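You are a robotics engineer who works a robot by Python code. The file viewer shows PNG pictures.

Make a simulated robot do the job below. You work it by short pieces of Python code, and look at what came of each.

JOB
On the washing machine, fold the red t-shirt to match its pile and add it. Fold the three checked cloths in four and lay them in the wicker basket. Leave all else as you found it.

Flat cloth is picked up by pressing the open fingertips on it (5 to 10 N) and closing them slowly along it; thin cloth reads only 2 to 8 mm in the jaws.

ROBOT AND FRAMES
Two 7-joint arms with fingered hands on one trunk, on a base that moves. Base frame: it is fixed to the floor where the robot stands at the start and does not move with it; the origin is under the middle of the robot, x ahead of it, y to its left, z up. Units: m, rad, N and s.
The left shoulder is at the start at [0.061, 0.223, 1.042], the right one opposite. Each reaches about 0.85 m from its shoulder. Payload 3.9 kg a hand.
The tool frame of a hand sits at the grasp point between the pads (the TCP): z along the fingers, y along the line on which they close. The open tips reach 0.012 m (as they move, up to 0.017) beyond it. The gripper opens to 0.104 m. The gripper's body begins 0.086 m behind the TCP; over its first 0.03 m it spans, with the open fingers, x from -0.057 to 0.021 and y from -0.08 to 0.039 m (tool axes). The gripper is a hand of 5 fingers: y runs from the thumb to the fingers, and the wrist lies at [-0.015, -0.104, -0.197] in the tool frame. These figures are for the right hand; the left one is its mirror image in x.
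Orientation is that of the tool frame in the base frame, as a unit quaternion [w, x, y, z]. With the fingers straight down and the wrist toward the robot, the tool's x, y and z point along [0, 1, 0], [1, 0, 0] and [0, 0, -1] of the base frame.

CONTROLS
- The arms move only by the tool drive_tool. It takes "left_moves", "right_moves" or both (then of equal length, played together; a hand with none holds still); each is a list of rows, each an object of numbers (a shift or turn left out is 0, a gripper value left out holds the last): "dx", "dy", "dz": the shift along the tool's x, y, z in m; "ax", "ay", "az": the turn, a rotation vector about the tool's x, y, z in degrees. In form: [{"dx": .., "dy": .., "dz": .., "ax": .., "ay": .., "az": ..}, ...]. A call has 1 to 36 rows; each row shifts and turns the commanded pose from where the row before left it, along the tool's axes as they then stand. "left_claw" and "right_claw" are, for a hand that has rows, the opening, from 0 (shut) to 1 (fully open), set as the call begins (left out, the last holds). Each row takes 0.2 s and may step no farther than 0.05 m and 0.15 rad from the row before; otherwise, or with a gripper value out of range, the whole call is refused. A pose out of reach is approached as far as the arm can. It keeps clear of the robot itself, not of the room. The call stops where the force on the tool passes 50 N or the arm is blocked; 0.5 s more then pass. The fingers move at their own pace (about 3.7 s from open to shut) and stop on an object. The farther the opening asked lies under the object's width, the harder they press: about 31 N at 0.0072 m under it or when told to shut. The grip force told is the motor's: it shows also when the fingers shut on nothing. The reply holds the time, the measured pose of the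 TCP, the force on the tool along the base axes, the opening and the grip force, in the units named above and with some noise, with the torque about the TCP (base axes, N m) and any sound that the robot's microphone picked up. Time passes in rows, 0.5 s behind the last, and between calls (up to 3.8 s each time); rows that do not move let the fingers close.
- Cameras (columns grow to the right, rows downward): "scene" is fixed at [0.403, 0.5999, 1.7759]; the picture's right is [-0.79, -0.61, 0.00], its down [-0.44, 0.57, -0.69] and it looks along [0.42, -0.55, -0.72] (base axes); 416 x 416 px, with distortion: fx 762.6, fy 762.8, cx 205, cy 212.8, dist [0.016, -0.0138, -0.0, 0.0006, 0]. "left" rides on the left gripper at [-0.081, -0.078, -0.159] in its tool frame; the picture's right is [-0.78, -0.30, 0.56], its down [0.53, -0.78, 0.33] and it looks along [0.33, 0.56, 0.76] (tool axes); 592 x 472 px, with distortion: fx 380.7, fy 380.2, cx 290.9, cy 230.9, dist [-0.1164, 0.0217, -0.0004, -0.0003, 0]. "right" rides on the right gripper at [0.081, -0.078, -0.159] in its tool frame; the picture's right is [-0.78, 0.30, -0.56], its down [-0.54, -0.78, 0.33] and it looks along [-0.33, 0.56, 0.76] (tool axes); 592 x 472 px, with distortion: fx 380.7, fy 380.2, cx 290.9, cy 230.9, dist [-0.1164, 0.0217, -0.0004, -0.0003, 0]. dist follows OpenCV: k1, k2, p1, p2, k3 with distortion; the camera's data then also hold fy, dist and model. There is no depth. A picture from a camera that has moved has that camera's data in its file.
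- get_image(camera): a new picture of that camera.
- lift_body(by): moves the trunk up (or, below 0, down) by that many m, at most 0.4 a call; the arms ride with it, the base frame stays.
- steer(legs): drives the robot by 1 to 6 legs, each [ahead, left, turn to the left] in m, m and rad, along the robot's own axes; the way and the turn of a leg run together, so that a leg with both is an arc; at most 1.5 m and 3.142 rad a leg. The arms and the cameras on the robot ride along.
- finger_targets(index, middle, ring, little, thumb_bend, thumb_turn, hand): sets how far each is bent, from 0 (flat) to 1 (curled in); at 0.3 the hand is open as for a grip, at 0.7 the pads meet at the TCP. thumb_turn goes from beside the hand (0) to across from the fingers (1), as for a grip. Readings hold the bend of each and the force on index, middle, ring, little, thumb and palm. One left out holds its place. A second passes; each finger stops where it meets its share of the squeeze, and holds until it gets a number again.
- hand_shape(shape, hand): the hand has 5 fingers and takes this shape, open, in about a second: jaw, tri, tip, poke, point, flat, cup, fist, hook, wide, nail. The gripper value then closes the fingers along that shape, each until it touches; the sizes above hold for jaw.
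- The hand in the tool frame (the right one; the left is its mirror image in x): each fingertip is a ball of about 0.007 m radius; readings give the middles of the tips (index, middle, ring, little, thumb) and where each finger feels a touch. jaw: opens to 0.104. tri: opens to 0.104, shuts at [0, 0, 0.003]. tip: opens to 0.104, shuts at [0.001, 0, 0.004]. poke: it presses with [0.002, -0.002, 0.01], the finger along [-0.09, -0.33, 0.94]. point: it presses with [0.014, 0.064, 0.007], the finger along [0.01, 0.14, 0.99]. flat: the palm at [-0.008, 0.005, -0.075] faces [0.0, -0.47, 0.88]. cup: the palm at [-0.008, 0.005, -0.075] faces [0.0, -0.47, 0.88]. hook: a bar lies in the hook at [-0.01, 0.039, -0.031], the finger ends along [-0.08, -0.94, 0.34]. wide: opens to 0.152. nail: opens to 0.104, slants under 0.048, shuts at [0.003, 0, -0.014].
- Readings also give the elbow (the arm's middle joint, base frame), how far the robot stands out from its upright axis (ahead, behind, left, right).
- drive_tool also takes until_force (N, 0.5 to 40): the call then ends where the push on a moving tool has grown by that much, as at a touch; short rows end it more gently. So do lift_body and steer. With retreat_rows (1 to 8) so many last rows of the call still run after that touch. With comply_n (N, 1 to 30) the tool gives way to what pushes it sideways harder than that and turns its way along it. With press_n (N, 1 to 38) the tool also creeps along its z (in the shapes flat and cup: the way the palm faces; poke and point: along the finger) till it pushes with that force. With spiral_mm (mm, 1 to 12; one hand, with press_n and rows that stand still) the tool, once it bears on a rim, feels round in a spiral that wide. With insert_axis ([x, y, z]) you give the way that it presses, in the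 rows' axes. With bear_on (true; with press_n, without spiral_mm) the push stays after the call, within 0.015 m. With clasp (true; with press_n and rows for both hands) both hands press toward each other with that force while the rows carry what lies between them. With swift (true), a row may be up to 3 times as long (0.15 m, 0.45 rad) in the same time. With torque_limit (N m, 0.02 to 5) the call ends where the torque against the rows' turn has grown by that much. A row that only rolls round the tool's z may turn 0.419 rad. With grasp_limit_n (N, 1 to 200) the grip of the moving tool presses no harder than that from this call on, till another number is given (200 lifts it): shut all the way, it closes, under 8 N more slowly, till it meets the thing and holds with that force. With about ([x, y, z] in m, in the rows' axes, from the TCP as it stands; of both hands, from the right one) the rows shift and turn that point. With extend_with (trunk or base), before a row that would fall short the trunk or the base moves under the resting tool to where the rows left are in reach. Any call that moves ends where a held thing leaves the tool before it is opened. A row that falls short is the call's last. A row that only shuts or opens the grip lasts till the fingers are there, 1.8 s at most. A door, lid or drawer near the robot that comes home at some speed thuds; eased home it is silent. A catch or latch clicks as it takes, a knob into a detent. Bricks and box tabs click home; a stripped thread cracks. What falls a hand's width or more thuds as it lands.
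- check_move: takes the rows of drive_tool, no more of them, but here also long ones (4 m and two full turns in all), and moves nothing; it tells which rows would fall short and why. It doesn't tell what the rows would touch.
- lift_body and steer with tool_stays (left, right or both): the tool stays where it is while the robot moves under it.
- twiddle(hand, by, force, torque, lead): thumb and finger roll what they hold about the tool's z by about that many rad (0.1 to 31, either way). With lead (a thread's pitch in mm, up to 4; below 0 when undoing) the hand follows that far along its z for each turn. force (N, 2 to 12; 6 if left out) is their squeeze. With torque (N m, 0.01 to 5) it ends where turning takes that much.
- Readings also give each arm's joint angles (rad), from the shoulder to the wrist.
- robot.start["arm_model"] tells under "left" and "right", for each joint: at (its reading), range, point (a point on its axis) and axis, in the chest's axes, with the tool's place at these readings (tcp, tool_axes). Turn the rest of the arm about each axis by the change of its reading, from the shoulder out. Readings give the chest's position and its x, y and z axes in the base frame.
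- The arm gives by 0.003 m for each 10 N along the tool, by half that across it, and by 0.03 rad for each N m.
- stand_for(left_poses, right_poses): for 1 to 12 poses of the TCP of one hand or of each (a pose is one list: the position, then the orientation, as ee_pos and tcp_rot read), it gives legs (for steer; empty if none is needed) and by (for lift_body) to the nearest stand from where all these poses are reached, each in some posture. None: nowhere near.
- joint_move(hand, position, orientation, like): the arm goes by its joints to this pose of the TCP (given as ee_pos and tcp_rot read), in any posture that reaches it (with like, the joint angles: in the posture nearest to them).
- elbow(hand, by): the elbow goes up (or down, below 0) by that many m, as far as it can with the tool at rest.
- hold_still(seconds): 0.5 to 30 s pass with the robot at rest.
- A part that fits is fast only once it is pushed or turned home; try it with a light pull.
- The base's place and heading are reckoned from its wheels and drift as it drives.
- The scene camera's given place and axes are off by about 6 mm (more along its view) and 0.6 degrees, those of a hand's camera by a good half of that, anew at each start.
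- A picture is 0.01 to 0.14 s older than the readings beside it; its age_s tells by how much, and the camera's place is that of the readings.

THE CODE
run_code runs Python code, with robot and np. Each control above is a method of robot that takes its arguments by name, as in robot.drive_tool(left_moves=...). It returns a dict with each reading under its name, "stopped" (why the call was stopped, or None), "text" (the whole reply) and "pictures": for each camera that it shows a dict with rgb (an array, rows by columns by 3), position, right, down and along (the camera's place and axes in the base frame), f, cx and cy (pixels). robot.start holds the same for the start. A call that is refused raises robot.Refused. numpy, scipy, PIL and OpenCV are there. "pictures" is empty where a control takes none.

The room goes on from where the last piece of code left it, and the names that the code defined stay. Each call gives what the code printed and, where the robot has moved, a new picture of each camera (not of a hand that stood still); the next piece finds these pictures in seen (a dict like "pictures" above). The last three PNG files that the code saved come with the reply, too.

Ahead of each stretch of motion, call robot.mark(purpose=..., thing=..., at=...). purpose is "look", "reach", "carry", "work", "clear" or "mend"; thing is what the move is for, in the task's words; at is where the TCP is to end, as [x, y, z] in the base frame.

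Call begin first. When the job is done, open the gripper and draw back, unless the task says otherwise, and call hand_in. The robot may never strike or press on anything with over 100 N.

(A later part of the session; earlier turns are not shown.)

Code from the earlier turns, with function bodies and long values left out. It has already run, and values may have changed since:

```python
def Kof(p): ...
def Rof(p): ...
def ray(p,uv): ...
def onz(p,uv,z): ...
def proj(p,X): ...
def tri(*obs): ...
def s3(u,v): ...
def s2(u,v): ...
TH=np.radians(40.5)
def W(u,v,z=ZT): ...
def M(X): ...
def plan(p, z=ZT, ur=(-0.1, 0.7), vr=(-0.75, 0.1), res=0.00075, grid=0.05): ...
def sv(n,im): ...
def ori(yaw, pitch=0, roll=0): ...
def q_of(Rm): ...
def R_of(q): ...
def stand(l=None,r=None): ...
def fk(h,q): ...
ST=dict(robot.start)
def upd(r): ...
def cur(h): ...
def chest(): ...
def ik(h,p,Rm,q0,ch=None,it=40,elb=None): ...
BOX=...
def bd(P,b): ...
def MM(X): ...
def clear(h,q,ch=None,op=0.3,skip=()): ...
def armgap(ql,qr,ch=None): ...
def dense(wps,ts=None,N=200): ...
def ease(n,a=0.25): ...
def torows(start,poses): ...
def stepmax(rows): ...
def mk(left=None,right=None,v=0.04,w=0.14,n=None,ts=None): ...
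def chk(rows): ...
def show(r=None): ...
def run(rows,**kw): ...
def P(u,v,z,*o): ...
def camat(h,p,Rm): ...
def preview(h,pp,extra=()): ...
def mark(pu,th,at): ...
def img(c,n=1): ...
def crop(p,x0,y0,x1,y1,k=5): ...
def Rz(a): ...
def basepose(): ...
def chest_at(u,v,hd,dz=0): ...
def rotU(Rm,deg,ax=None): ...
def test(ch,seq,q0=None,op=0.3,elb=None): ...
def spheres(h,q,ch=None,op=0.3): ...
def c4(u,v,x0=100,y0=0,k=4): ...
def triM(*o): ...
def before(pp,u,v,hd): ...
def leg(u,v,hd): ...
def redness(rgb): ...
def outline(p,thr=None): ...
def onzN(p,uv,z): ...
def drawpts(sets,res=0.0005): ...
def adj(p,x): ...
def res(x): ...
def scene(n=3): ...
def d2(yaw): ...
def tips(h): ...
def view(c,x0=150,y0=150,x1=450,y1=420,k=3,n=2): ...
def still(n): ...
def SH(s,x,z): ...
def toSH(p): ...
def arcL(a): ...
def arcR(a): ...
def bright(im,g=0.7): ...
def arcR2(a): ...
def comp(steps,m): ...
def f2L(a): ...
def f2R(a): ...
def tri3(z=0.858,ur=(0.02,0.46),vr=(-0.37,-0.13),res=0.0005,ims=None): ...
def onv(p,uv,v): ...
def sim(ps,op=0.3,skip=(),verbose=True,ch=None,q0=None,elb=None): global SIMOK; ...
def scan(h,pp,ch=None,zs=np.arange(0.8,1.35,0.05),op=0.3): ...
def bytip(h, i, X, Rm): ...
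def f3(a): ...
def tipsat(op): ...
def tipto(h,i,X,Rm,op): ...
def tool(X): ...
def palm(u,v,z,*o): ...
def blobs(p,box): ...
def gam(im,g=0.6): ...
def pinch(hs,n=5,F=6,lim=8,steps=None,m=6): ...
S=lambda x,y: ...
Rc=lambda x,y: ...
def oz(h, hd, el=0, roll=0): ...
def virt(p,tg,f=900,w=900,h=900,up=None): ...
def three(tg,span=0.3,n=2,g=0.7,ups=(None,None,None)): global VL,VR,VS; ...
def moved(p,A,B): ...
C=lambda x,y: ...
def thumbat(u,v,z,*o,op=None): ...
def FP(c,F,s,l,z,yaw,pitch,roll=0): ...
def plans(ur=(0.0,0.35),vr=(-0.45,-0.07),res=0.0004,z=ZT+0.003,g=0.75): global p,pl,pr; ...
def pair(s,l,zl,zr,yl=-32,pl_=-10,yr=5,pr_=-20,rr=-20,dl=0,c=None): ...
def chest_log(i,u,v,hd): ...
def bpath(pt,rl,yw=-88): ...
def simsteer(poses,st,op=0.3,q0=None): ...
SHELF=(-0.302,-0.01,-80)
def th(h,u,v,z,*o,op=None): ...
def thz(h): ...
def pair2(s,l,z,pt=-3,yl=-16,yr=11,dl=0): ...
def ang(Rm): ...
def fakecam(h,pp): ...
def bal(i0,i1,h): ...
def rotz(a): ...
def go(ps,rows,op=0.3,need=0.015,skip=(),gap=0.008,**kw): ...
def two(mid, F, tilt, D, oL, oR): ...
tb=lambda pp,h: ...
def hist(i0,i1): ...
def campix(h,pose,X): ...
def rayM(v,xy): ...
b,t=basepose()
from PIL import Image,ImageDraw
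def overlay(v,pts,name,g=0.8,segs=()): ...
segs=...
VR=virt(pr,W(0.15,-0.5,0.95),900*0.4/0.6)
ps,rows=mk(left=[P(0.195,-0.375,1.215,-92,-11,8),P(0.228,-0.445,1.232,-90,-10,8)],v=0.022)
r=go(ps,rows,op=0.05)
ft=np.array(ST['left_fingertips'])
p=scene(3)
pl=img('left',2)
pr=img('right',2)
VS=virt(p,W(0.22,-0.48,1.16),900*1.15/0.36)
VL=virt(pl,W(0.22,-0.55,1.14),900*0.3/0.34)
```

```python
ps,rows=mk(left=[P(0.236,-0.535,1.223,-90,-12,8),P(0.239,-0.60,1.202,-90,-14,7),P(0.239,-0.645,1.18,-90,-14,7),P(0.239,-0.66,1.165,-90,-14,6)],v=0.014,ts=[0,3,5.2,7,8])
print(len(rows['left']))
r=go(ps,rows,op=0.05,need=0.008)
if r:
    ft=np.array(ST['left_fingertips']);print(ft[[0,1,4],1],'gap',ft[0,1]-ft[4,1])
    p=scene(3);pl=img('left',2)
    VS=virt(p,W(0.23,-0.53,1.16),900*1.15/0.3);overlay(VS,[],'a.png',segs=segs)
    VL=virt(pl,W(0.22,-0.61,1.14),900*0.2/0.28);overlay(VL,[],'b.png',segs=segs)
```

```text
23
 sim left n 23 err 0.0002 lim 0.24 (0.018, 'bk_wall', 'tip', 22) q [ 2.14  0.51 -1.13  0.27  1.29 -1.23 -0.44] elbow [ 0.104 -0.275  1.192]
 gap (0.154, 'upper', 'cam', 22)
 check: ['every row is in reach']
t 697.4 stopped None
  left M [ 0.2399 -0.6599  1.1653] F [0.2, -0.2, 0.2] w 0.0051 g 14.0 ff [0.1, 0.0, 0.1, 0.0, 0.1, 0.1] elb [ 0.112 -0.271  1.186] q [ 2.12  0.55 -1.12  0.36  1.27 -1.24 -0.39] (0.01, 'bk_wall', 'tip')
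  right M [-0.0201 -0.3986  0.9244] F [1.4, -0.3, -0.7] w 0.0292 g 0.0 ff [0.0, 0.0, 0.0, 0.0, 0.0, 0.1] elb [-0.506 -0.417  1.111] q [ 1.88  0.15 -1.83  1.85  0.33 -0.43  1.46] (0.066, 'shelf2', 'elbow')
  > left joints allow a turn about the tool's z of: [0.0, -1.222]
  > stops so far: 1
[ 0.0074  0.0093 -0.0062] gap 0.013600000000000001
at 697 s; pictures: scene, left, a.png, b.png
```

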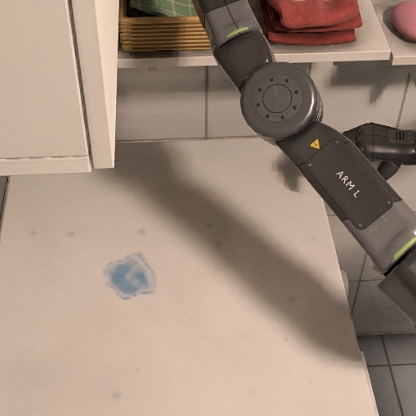

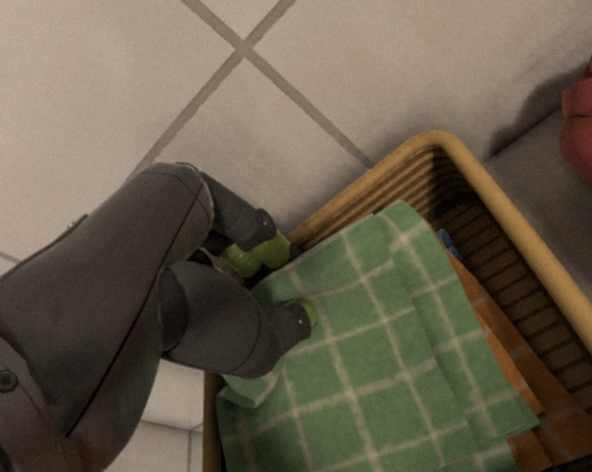

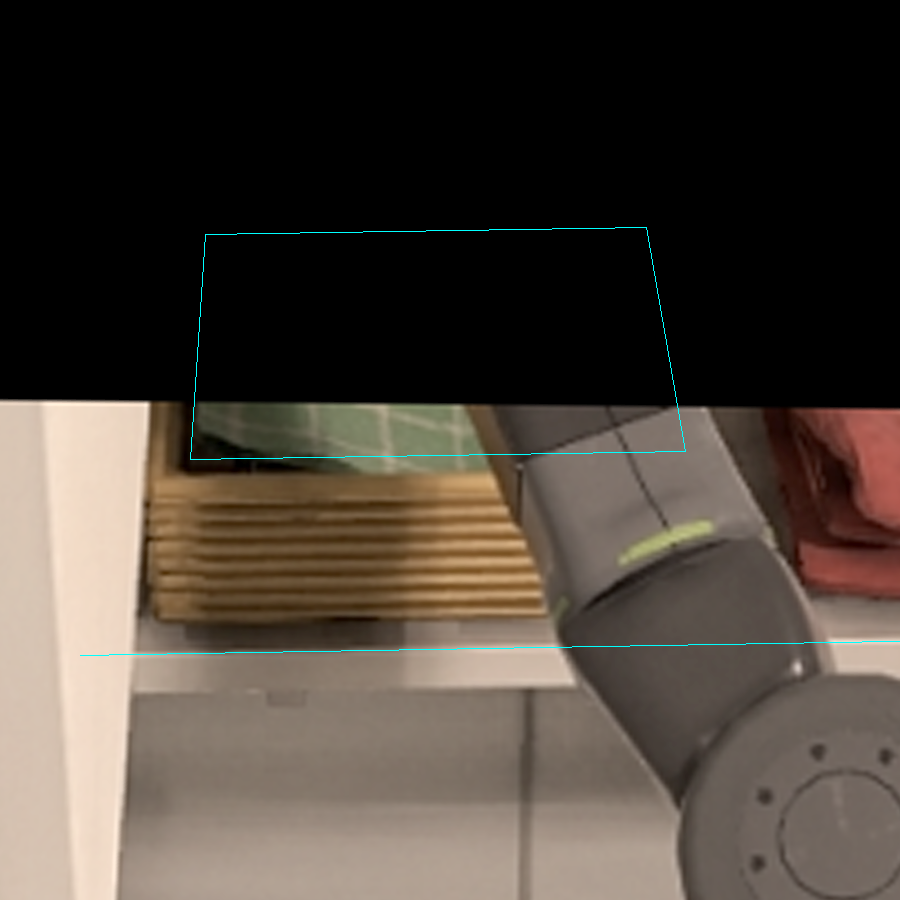

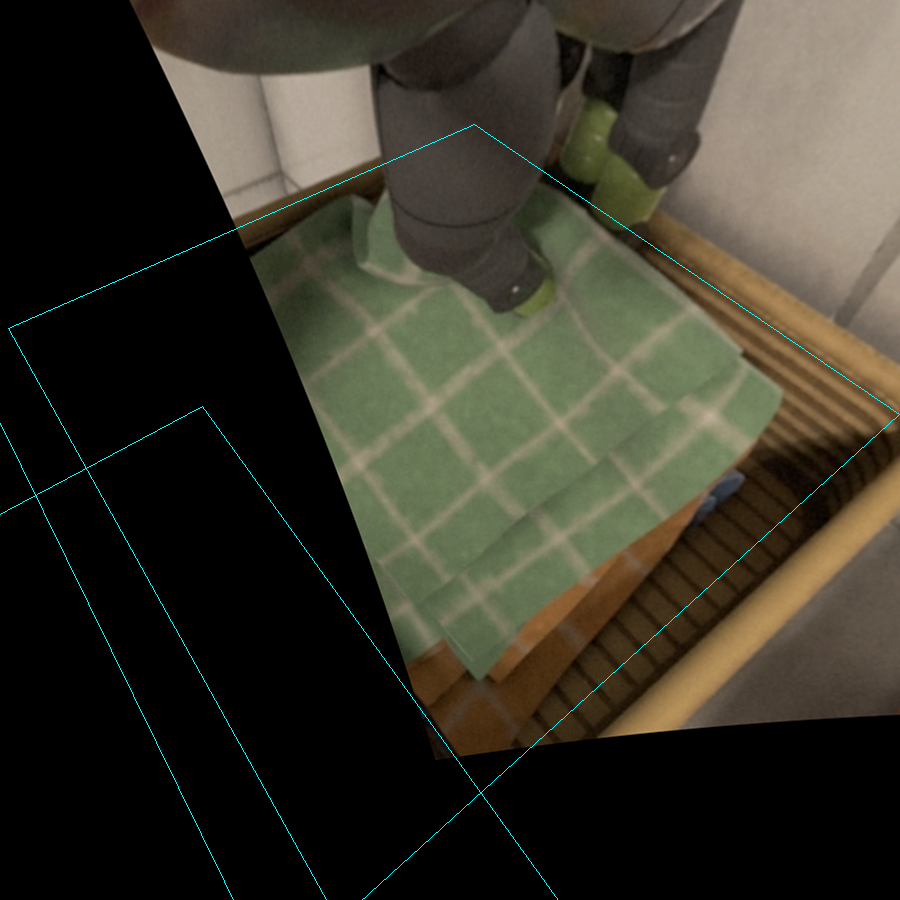

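```python
sv('a.png',bright(plan(pl,1.135,(0.12,0.35),(-0.72,-0.49),0.00025),0.75))
sv('b.png',bright(plan(scene(5),1.145,(0.12,0.35),(-0.72,-0.49),0.00025),0.7))
print(np.round(tips('left'),4))
```

```text
[[ 0.2339 -0.6683  1.1623]
 [ 0.2511 -0.6699  1.1638]
 [ 0.2663 -0.6621  1.1681]
 [ 0.2813 -0.661   1.1827]
 [ 0.2395 -0.6541  1.163 ]]
at 697 s; pictures: a.png, b.png
```

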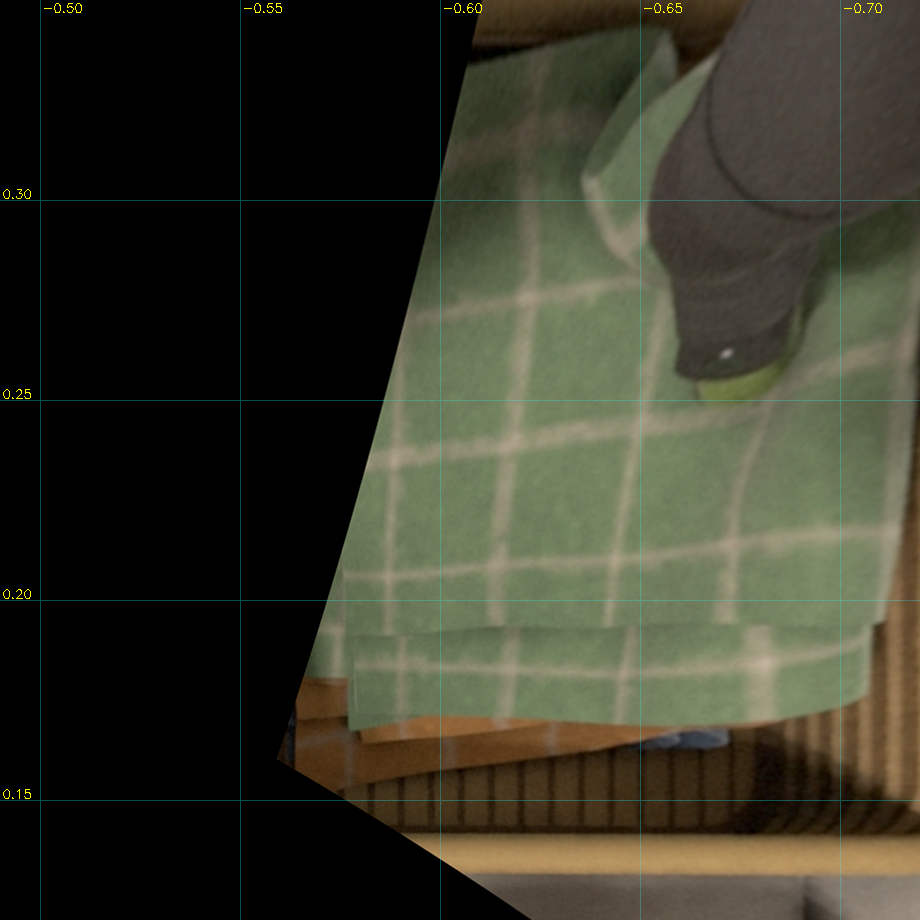

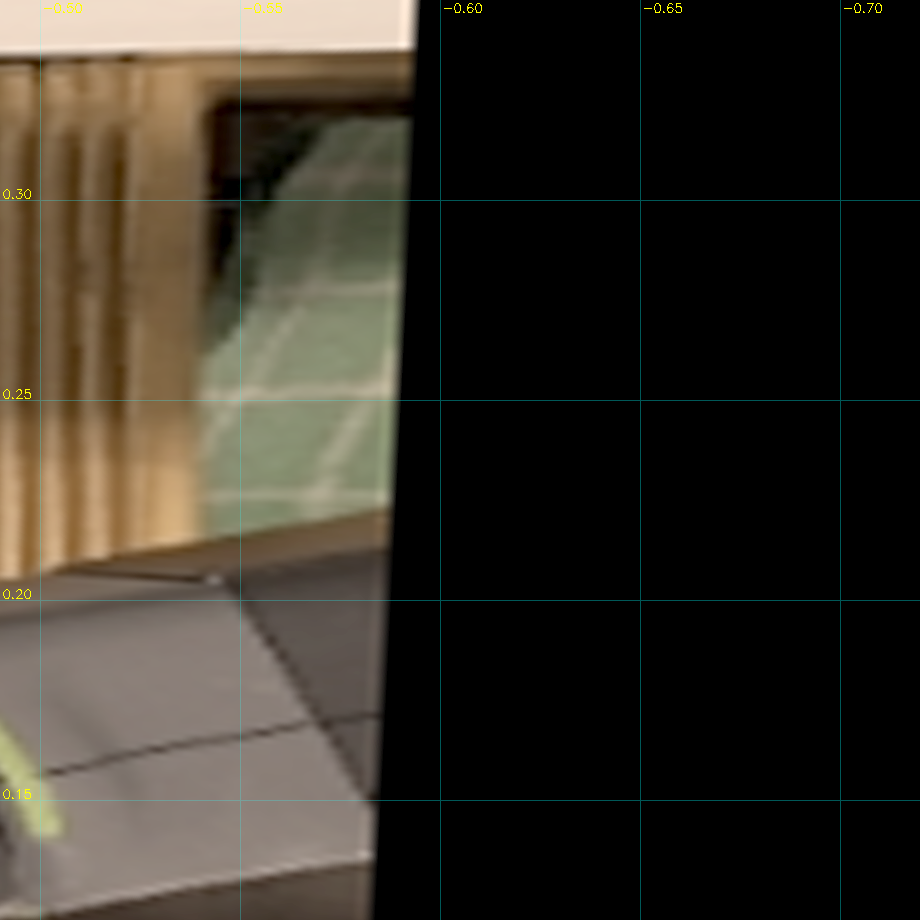

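```python
ps,rows=mk(left=[P(0.236,-0.654,1.157,-90,-15,6),P(0.232,-0.645,1.147,-90,-16,6)],v=0.006)
print(len(rows['left']))
r=go(ps,rows,op=0.05,need=0.008,until_force=3)
if r:
    pl=img('left',2)
    VL=virt(pl,W(0.22,-0.61,1.14),900*0.2/0.28);overlay(VL,[],'b.png',segs=segs)
    sv('a.png',bright(plan(pl,1.135,(0.12,0.35),(-0.72,-0.49),0.00025),0.75))
```

```text
6
 sim left n 6 err 0.0001 lim 0.35 (0.019, 'bk_wall', 'tip', 0) q [ 2.01  0.74 -1.11  0.76  1.27 -1.24 -0.19] elbow [ 0.163 -0.243  1.144]
 gap (0.156, 'upper', 'cam', 0)
 check: ['every row is in reach']
t 699.6 stopped None
  left M [ 0.2314 -0.646   1.1472] F [-0.2, -0.7, -0.1] w 0.0051 g 14.0 ff [0.0, 0.1, 0.0, 0.0, 0.0, 0.0] elb [ 0.159 -0.244  1.146] q [ 2.01  0.73 -1.1   0.75  1.27 -1.25 -0.2 ] (0.021, 'bk_wall', 'tip')
  right M [-0.0203 -0.3988  0.9244] F [1.2, -0.5, -1.0] w 0.0292 g 0.0 ff [0.0, 0.1, 0.0, 0.1, 0.0, 0.0] elb [-0.506 -0.417  1.111] q [ 1.88  0.15 -1.83  1.85  0.33 -0.43  1.46] (0.066, 'shelf2', 'elbow')
  > left joints allow a turn about the tool's z of: [0.349, -1.396]
  > stops so far: 1
at 700 s; pictures: scene, left, b.png, a.png
```

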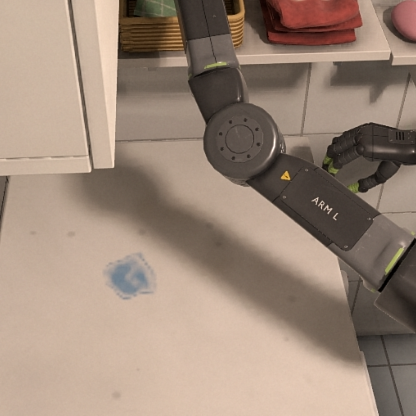

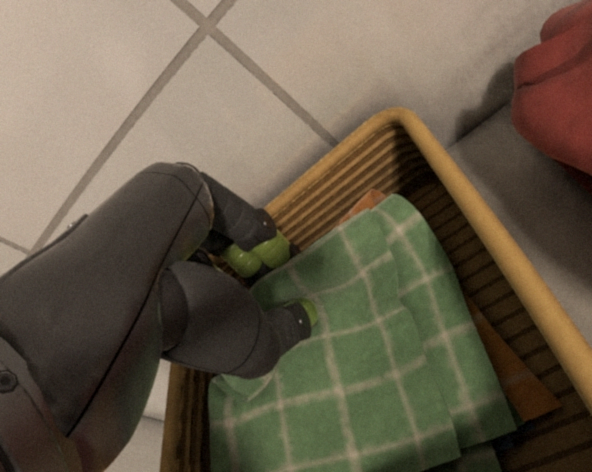

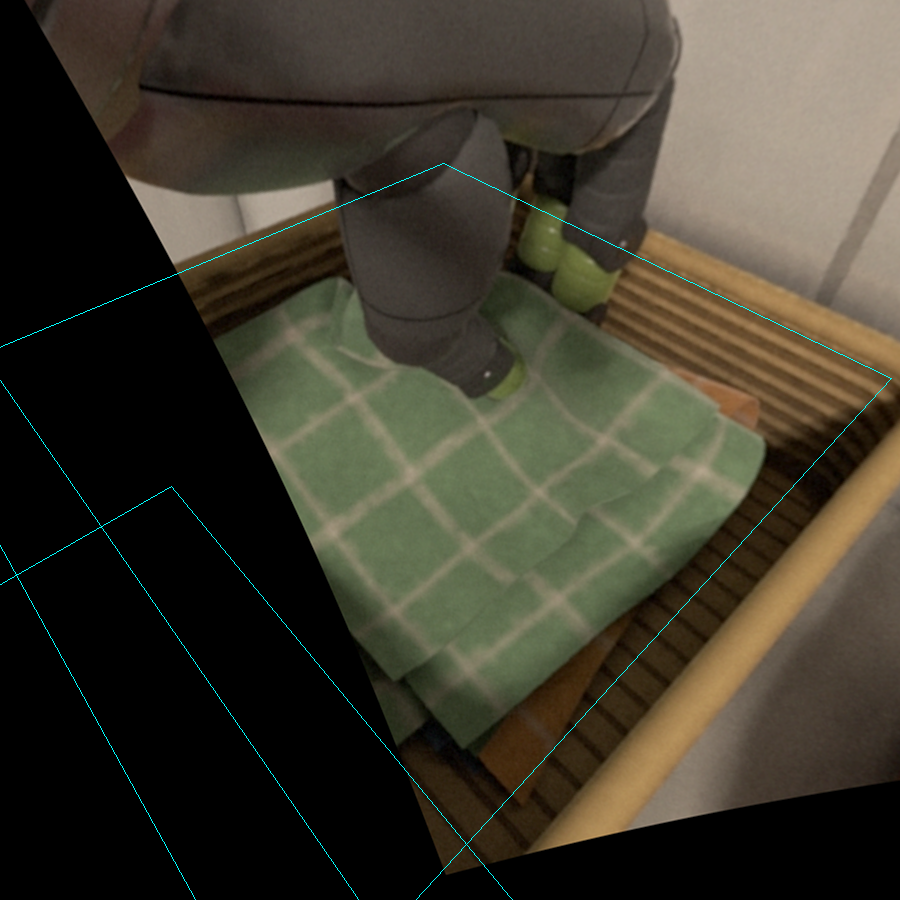

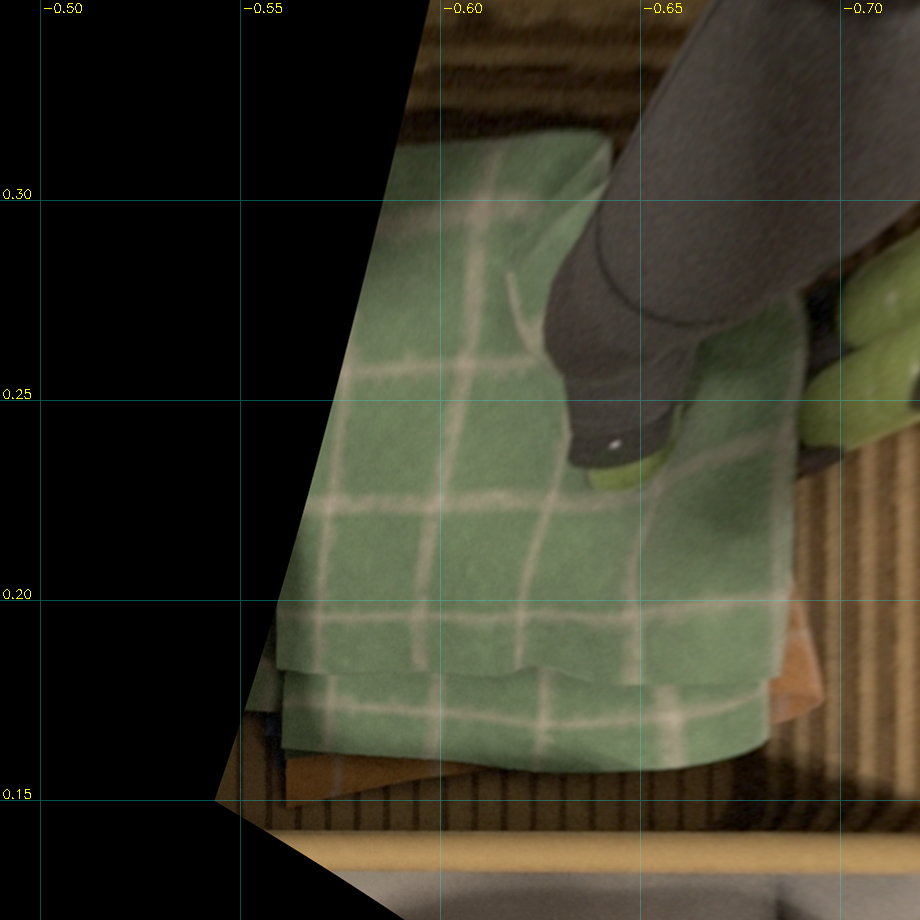

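```python
mark('clear','green checked cloth',W(0.225,-0.52,1.245))
r=run({'left':still(3)},left_claw=0.15);show(r)
ps,rows=mk(left=[P(0.232,-0.654,1.154,-90,-21,7),P(0.234,-0.663,1.169,-90,-26,8),P(0.234,-0.663,1.193,-90,-28,9)],v=0.009,ts=[0,1,2,3])
print(len(rows['left']))
sim(ps,0.15);chk(rows)
pl=img('left',2)
VL=virt(pl,W(0.22,-0.61,1.14),900*0.2/0.28);overlay(VL,[],'b.png',segs=segs)
```

```text
t 701.0 stopped None
  left M [ 0.2316 -0.646   1.1471] F [-0.2, -0.7, 0.2] w 0.0167 g 0.0 ff [0.0, 0.1, 0.1, 0.1, 0.0, 0.0] elb [ 0.159 -0.244  1.146] q [ 2.01  0.74 -1.1   0.75  1.27 -1.25 -0.2 ] (0.022, 'bk_wall', 'tip')
  right M [-0.0202 -0.3987  0.9245] F [1.1, -0.5, -1.0] w 0.0292 g 0.1 ff [0.1, 0.0, 0.0, 0.0, 0.0, 0.0] elb [-0.506 -0.417  1.111] q [ 1.88  0.15 -1.83  1.85  0.33 -0.43  1.46] (0.066, 'shelf2', 'elbow')
  > left joints allow a turn about the tool's z of: [0.349, -1.396]
  > stops so far: 1
10
 sim left n 10 err 0.0002 lim 0.71 (0.013, 'bk_wall', 'tip', 5) q [ 2.    0.77 -1.08  0.84  1.21 -1.07 -0.14] elbow [ 0.169 -0.236  1.142]
 gap (0.167, 'upper', 'cam', 0)
 check: ['every row is in reach']
at 701 s; pictures: scene, left, b.png
```

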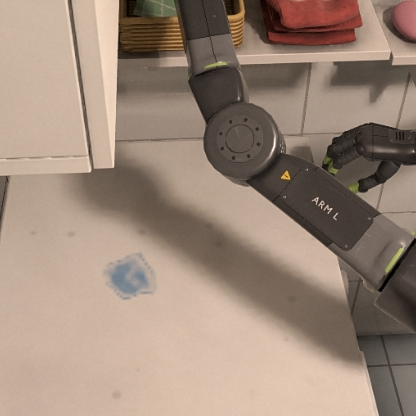

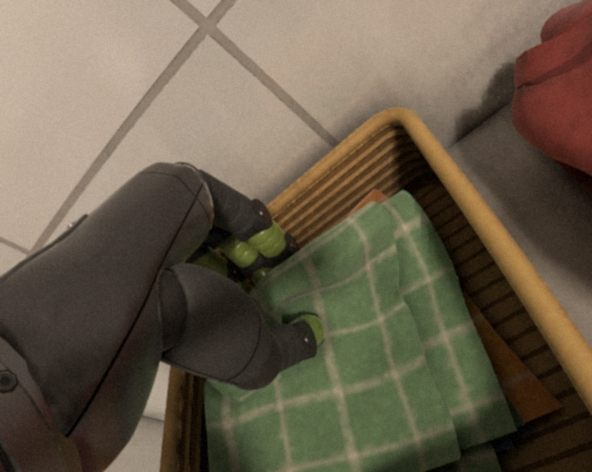

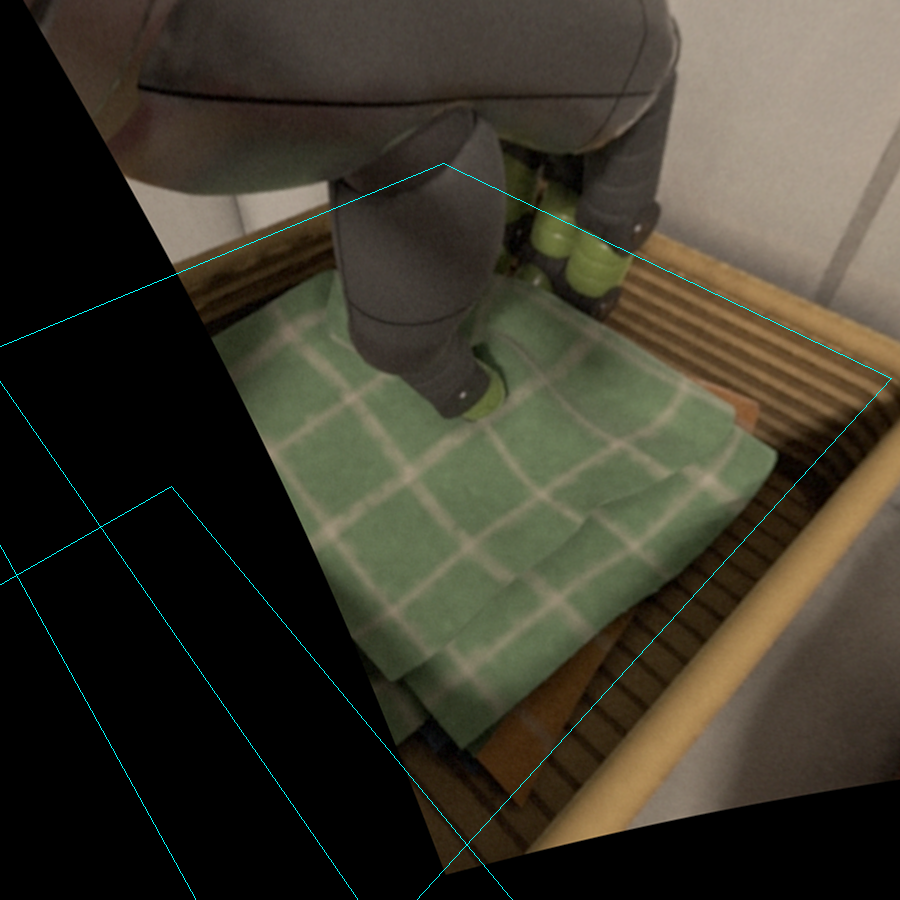

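```python
ps,rows=mk(left=[P(0.232,-0.654,1.154,-90,-21,7),P(0.234,-0.664,1.169,-90,-26,8),P(0.234,-0.664,1.194,-90,-28,9),P(0.225,-0.605,1.232,-90,-20,9),P(0.225,-0.52,1.245,-88,-10,8)],v=0.02,ts=[0,1,2,3,4.6,6.2])
print(len(rows['left']))
r=go(ps,rows,op=0.15,need=0.005)
if r:
    p=scene(3);pl=img('left',3);PLA=pl
    VL=virt(pl,W(0.23,-0.615,1.135),900*0.3/0.27);overlay(VL,[],'b.png',segs=segs)
    sv('a.png',bright(plan(pl,1.135,(0.12,0.35),(-0.72,-0.49),0.00025),0.75))
    VS=virt(p,W(0.23,-0.53,1.16),900*1.15/0.3);overlay(VS,[],'c.png',segs=segs)
```

```text
21
 sim left n 21 err 0.0002 lim 0.36 (0.012, 'bk_wall', 'tip', 6) q [ 2.25  0.85 -1.12  0.98  1.25 -1.64 -0.09] elbow [ 0.183 -0.192  1.187]
 gap (0.167, 'upper', 'cam', 0)
 check: ['every row is in reach']
t 705.8 stopped None
  left M [ 0.2248 -0.5192  1.2446] F [0.2, -0.6, 0.2] w 0.0167 g 0.1 ff [0.0, 0.0, 0.1, 0.1, 0.0, 0.1] elb [ 0.181 -0.188  1.191] q [ 2.27  0.86 -1.15  0.98  1.26 -1.64 -0.07] (0.035, 'cupboard', 'fing')
  right M [-0.0202 -0.3986  0.9244] F [1.0, -0.5, -0.9] w 0.0292 g 0.1 ff [0.1, 0.0, 0.0, 0.0, 0.1, 0.1] elb [-0.506 -0.417  1.111] q [ 1.88  0.15 -1.83  1.85  0.33 -0.43  1.46] (0.066, 'shelf2', 'elbow')
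  > left joints allow a turn about the tool's z of: [0.524, -1.92]
  > stops so far: 1
at 706 s; pictures: scene, left, b.png, a.png, c.png
```

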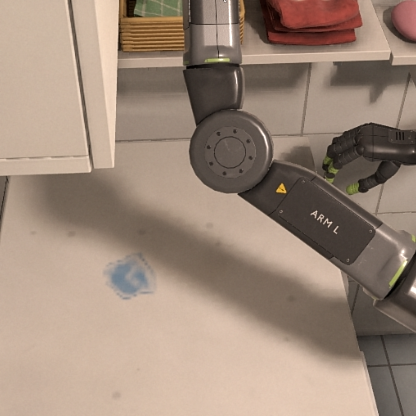

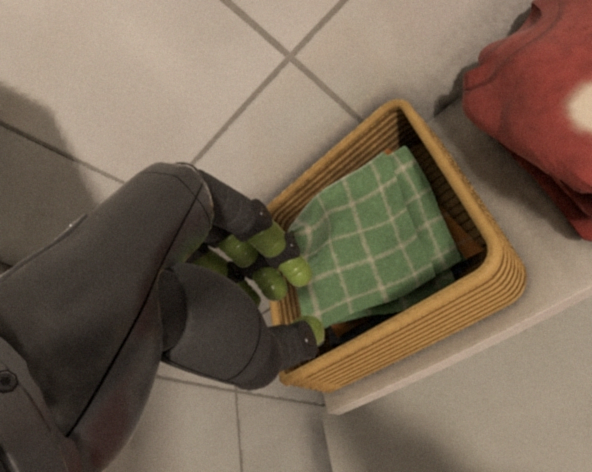

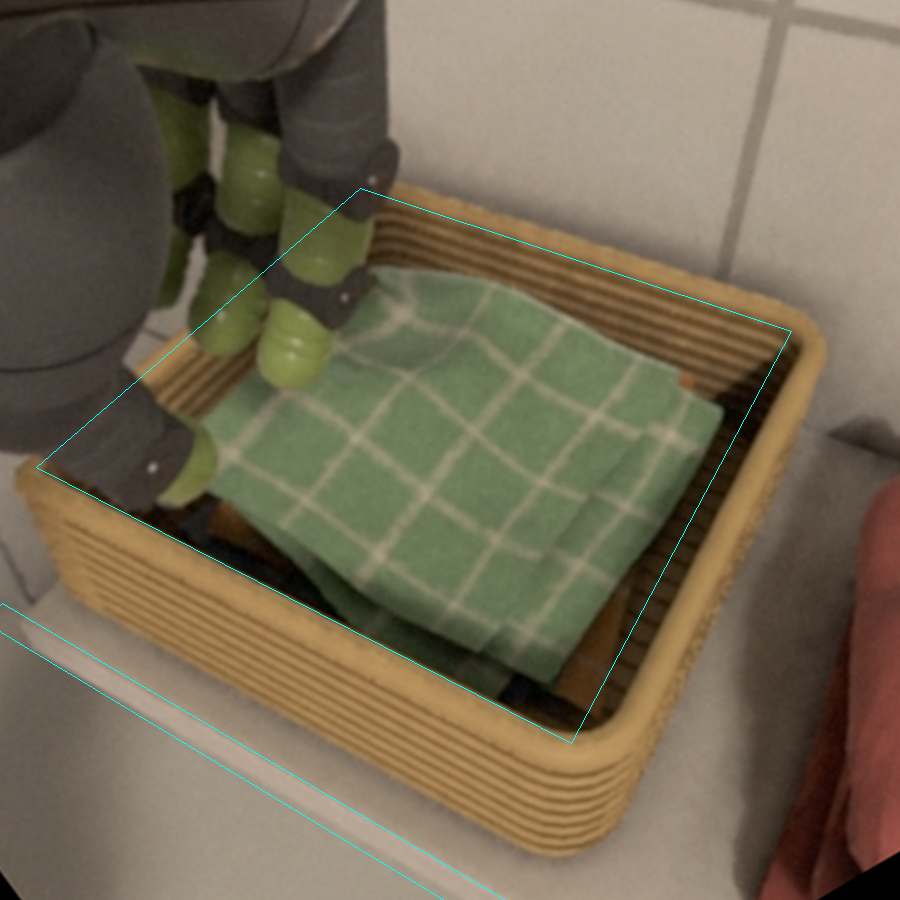

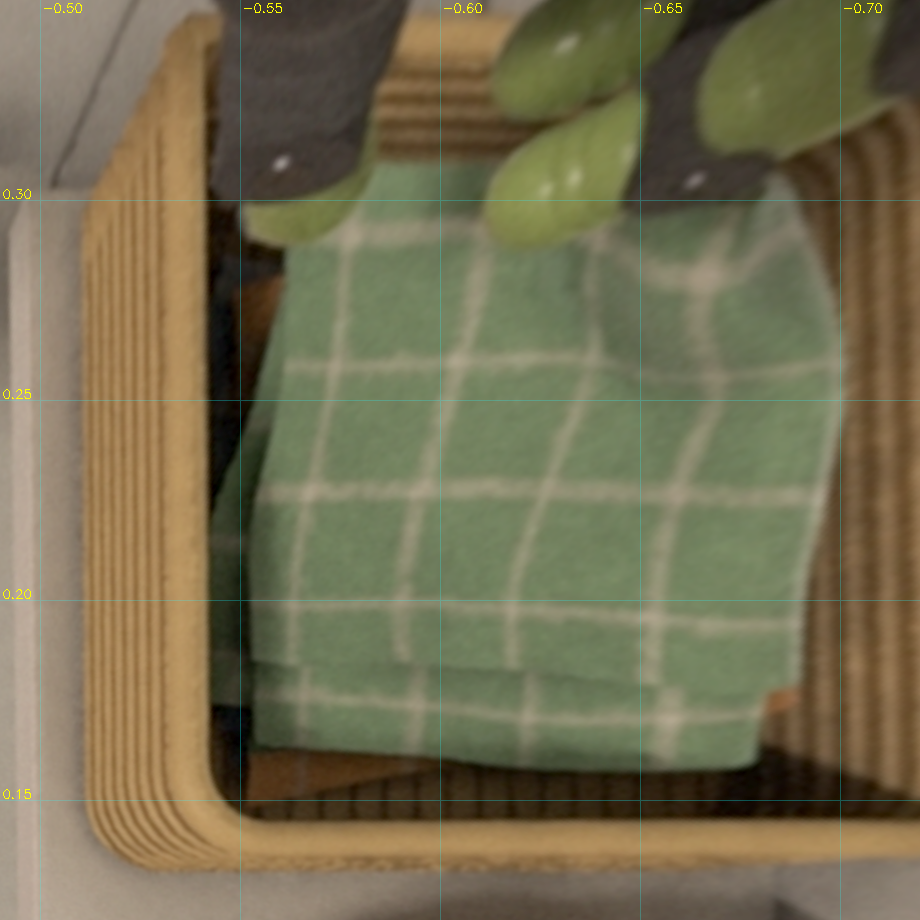

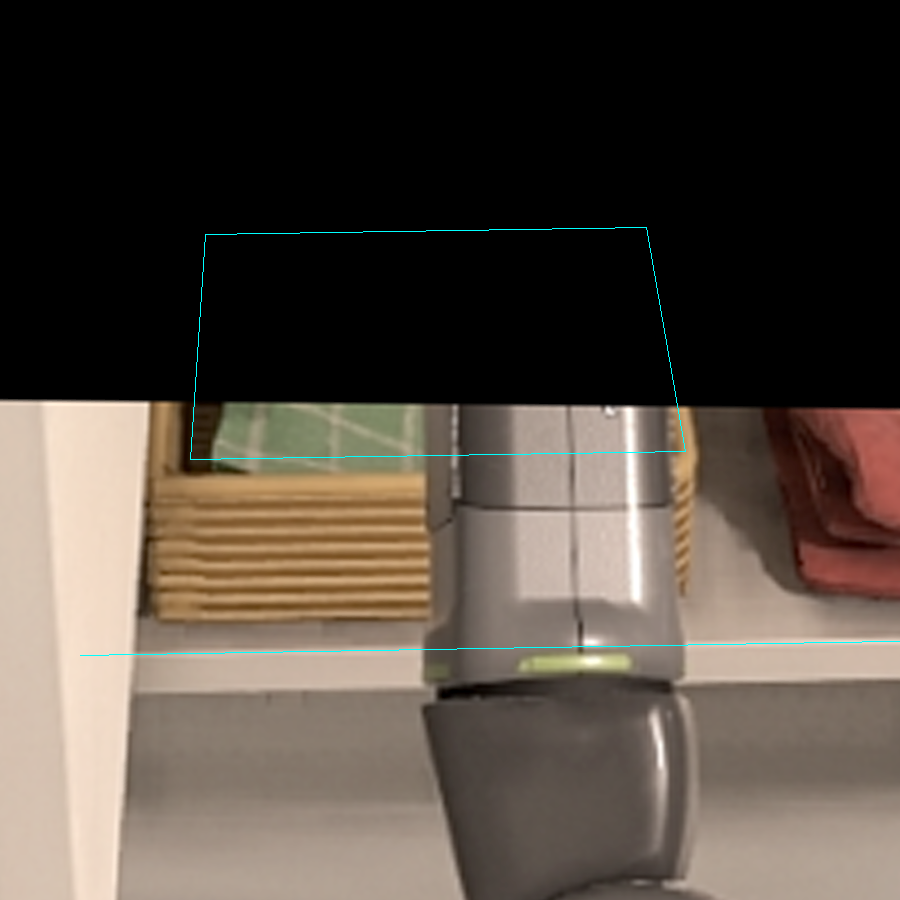

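```python
mark('clear','wicker basket',W(0.19,-0.30,1.10))
ps,rows=mk(left=[P(0.195,-0.42,1.222,-88,-13,6)],v=0.025)
r=go(ps,rows,op=0.8,left_claw=0.8)
if r:
    p=scene(4);pl=img('left',3);PLB=pl
    VB=virt(pl,W(0.23,-0.615,1.135),900*0.36/0.27);sv('a.png',bright(VB['rgb'],0.8))
    VP=virt(pl,W(0.03,-0.61,1.13),900*0.36/0.32);sv('b.png',bright(VP['rgb'],0.8))
    VA=virt(PLA,W(0.23,-0.615,1.135),900*0.3/0.27);sv('c.png',bright(VA['rgb'],0.8))
```

```text
sim left n 6 err 0.0002 lim 0.29 (0.037, 'cupboard', 'fing', 0) q [ 2.22  1.17 -1.07  1.53  1.41 -1.72  0.18] elbow [ 0.234 -0.111  1.14 ]
 gap (0.19, 'upper', 'cam', 0)
 check: ['every row is in reach']
t 707.4 stopped None
  left M [ 0.195  -0.4197  1.2221] F [-0.1, -0.3, 0.1] w 0.0833 g 0.1 ff [0.1, 0.0, 0.1, 0.1, 0.0, 0.0] elb [ 0.231 -0.113  1.14 ] q [ 2.2   1.17 -1.03  1.53  1.4  -1.73  0.17] (0.057, 'cupboard', 'fore')
  right M [-0.0202 -0.3987  0.9244] F [1.1, -0.5, -0.9] w 0.0292 g 0.1 ff [0.0, 0.0, 0.0, 0.1, 0.0, 0.0] elb [-0.506 -0.417  1.111] q [ 1.87  0.15 -1.83  1.85  0.33 -0.43  1.46] (0.067, 'shelf2', 'elbow')
  > left joints allow a turn about the tool's z of: [1.222, -2.094]
  > stops so far: 1
at 707 s; pictures: scene, left, a.png, b.png, c.png
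```

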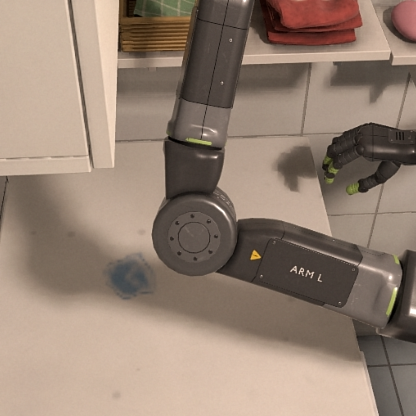

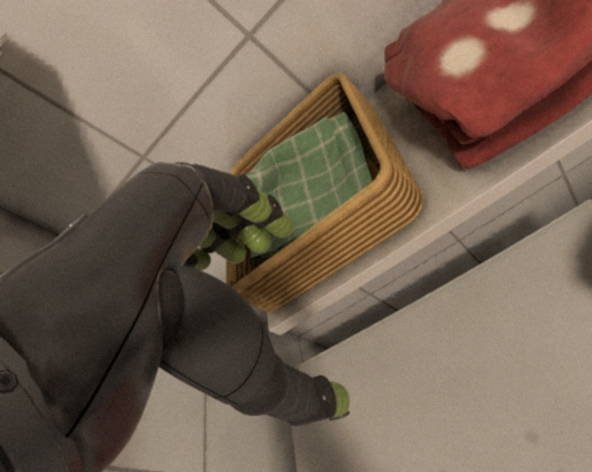

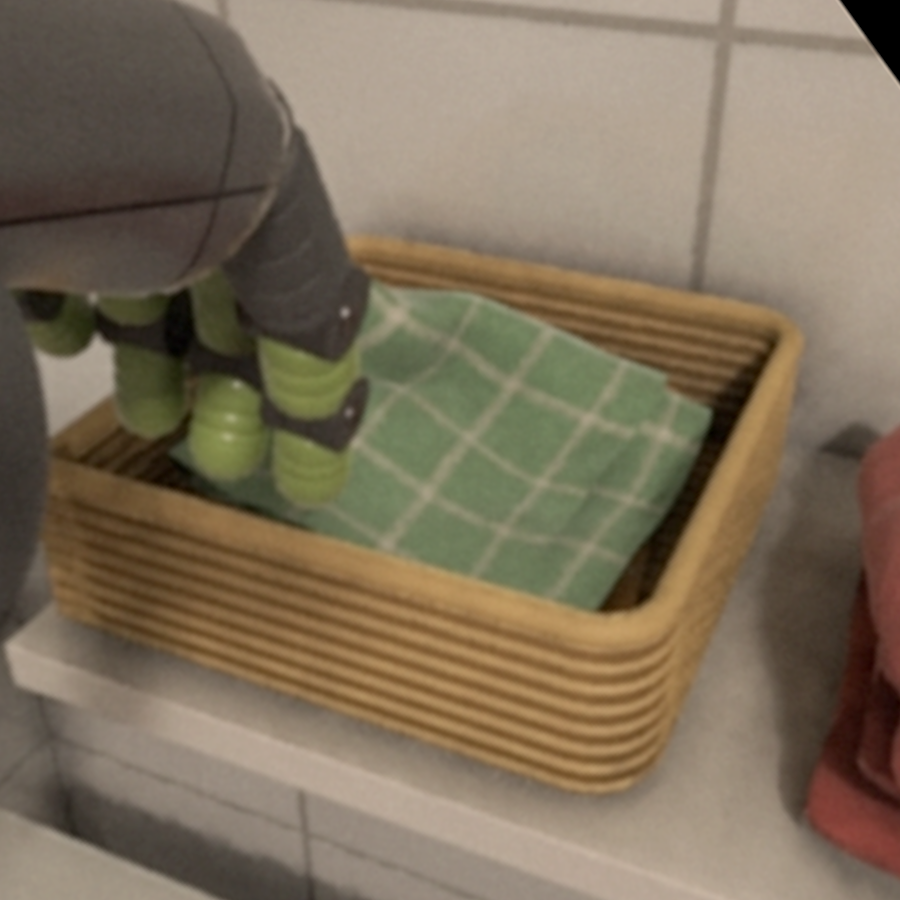

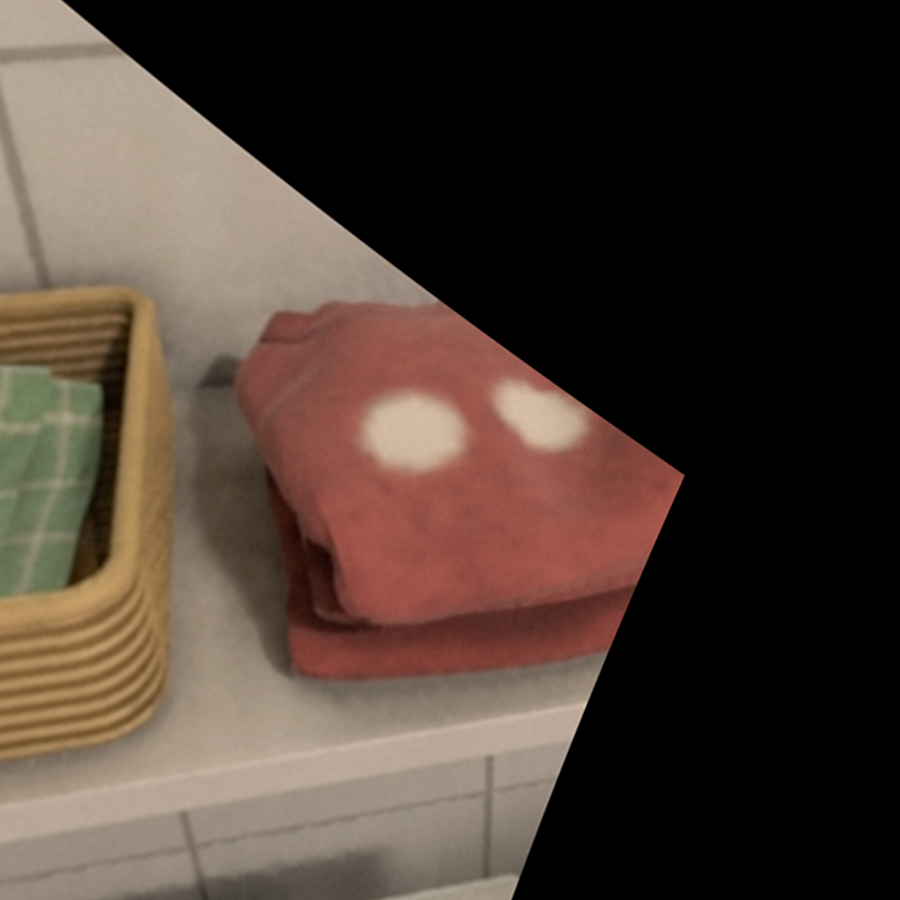

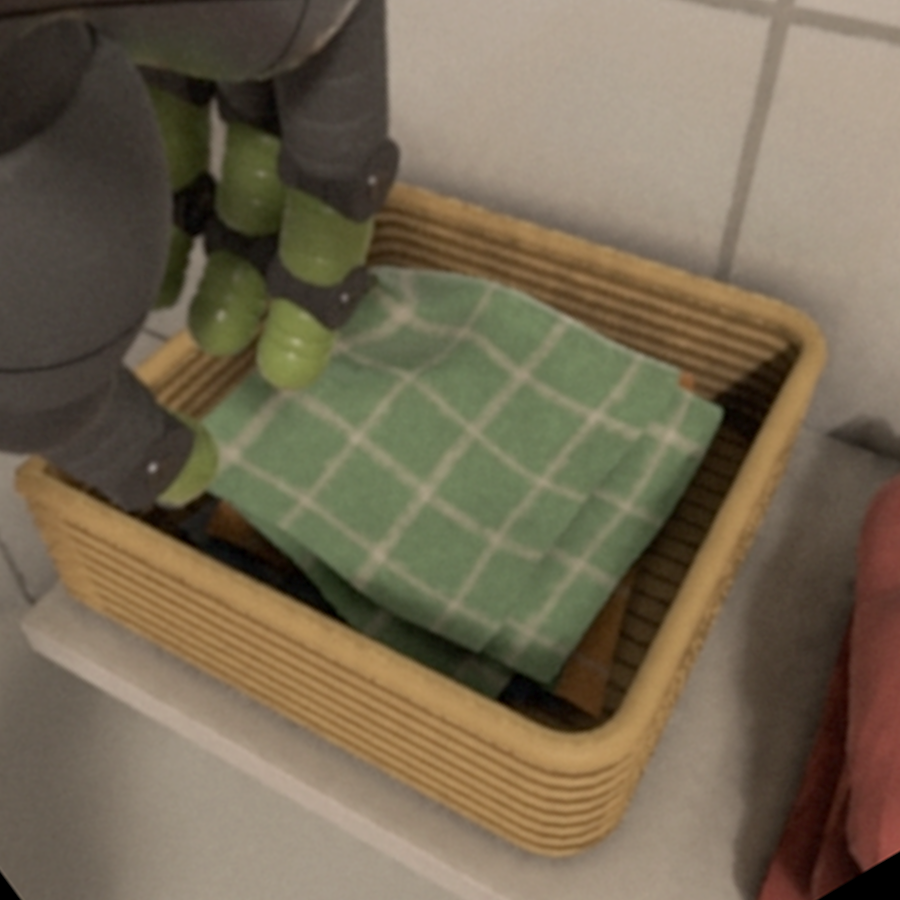

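```python
for a,b in [((402,318),(398,320)),((493,289),(477,298)),((521,377),(513,386)),((426,492),(429,493)),((720,410),(710,412)),((668,436),(668,438)),((583,565),(593,552)),((378,557),(388,545)),((598,415),(588,421))]:
    print(triM((VA,a),(VB,b)))
```

```text
(array([ 0.254 , -0.6266,  1.1723]), [0.0002, 0.0002])
(array([ 0.2382, -0.6565,  1.1701]), [0.0005, 0.0005])
(array([ 0.2224, -0.6504,  1.1426]), [0.0002, 0.0002])
(array([ 0.232 , -0.6029,  1.1249]), [0.0, 0.0])
(array([ 0.1603, -0.683 ,  1.1297]), [0.0005, 0.0005])
(array([ 0.1713, -0.666 ,  1.1258]), [0.0013, 0.0013])
(array([ 0.1777, -0.6107,  1.1126]), [0.0, 0.0])
(array([ 0.2315, -0.5727,  1.1247]), [0.0002, 0.0002])
(array([ 0.1967, -0.6589,  1.1301]), [0.0003, 0.0003])
at 707 s; pictures: none, as the robot has not moved
```

```python
mark('clear','wicker basket',W(0.19,-0.26,1.09))
ps,rows=mk(left=[P(0.19,-0.26,1.09,-78,-22,0)],v=0.03)
ps['right']=[cur('right')]*len(ps['left']);rows['right']=still(len(rows['left']))
r=go(ps,rows,op=1.0,left_claw=1.0,right_claw=1.0)
p=scene(4);pl=img('left',3);pr=img('right',3)
V1=virt(pl,W(0.13,-0.6,1.13),900*0.45/0.5);sv('a.png',bright(V1['rgb'],0.8))
sv('b.png',np.array(Image.fromarray(np.ascontiguousarray(p['rgb']).astype(np.uint8)).resize((1000,1000),Image.LANCZOS)))
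s0=robot.start['pictures']['scene']['rgb'] if 'pictures' in robot.start else None
if s0 is not None: sv('c.png',np.array(Image.fromarray(np.ascontiguousarray(s0).astype(np.uint8)).resize((1000,1000),Image.LANCZOS)))
```

```text
sim left n 9 err 0.0000 lim 0.24 (0.056, 'cupboard', 'fore', 0) q [ 2.11  2.01 -1.09  2.27  1.64 -1.34  0.36] elbow [0.21  0.127 1.026]
 sim right n 9 err 0.0000 lim 0.56 (0.067, 'shelf2', 'elbow', 0) q [ 1.87  0.15 -1.83  1.84  0.33 -0.42  1.46] elbow [-0.504 -0.416  1.11 ]
 gap (0.214, 'upper', 'cam', 0)
 check: ['every row is in reach']
t 710.3 stopped None
  left M [ 0.1894 -0.261   1.09  ] F [0.0, -0.5, 0.1] w 0.0989 g 0.0 ff [0.1, 0.0, 0.1, 0.0, 0.0, 0.0] elb [0.21  0.122 1.023] q [ 2.15  2.   -1.11  2.27  1.63 -1.36  0.36] (0.081, 'sink', 'elbow')
  right M [-0.0225 -0.3993  0.9247] F [1.1, -0.5, -1.2] w 0.0972 g 0.1 ff [0.0, 0.1, 0.0, 0.0, 0.0, 0.0] elb [-0.508 -0.417  1.111] q [ 1.87  0.16 -1.83  1.85  0.33 -0.42  1.46] (0.068, 'shelf2', 'elbow')
  > left joints allow a turn about the tool's z of: [1.92, -1.047]
  > right joints allow a turn about the tool's z of: [2.618, -2.269]
  > stops so far: 1
at 711 s; pictures: scene, right, left, a.png, b.png, c.png
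```

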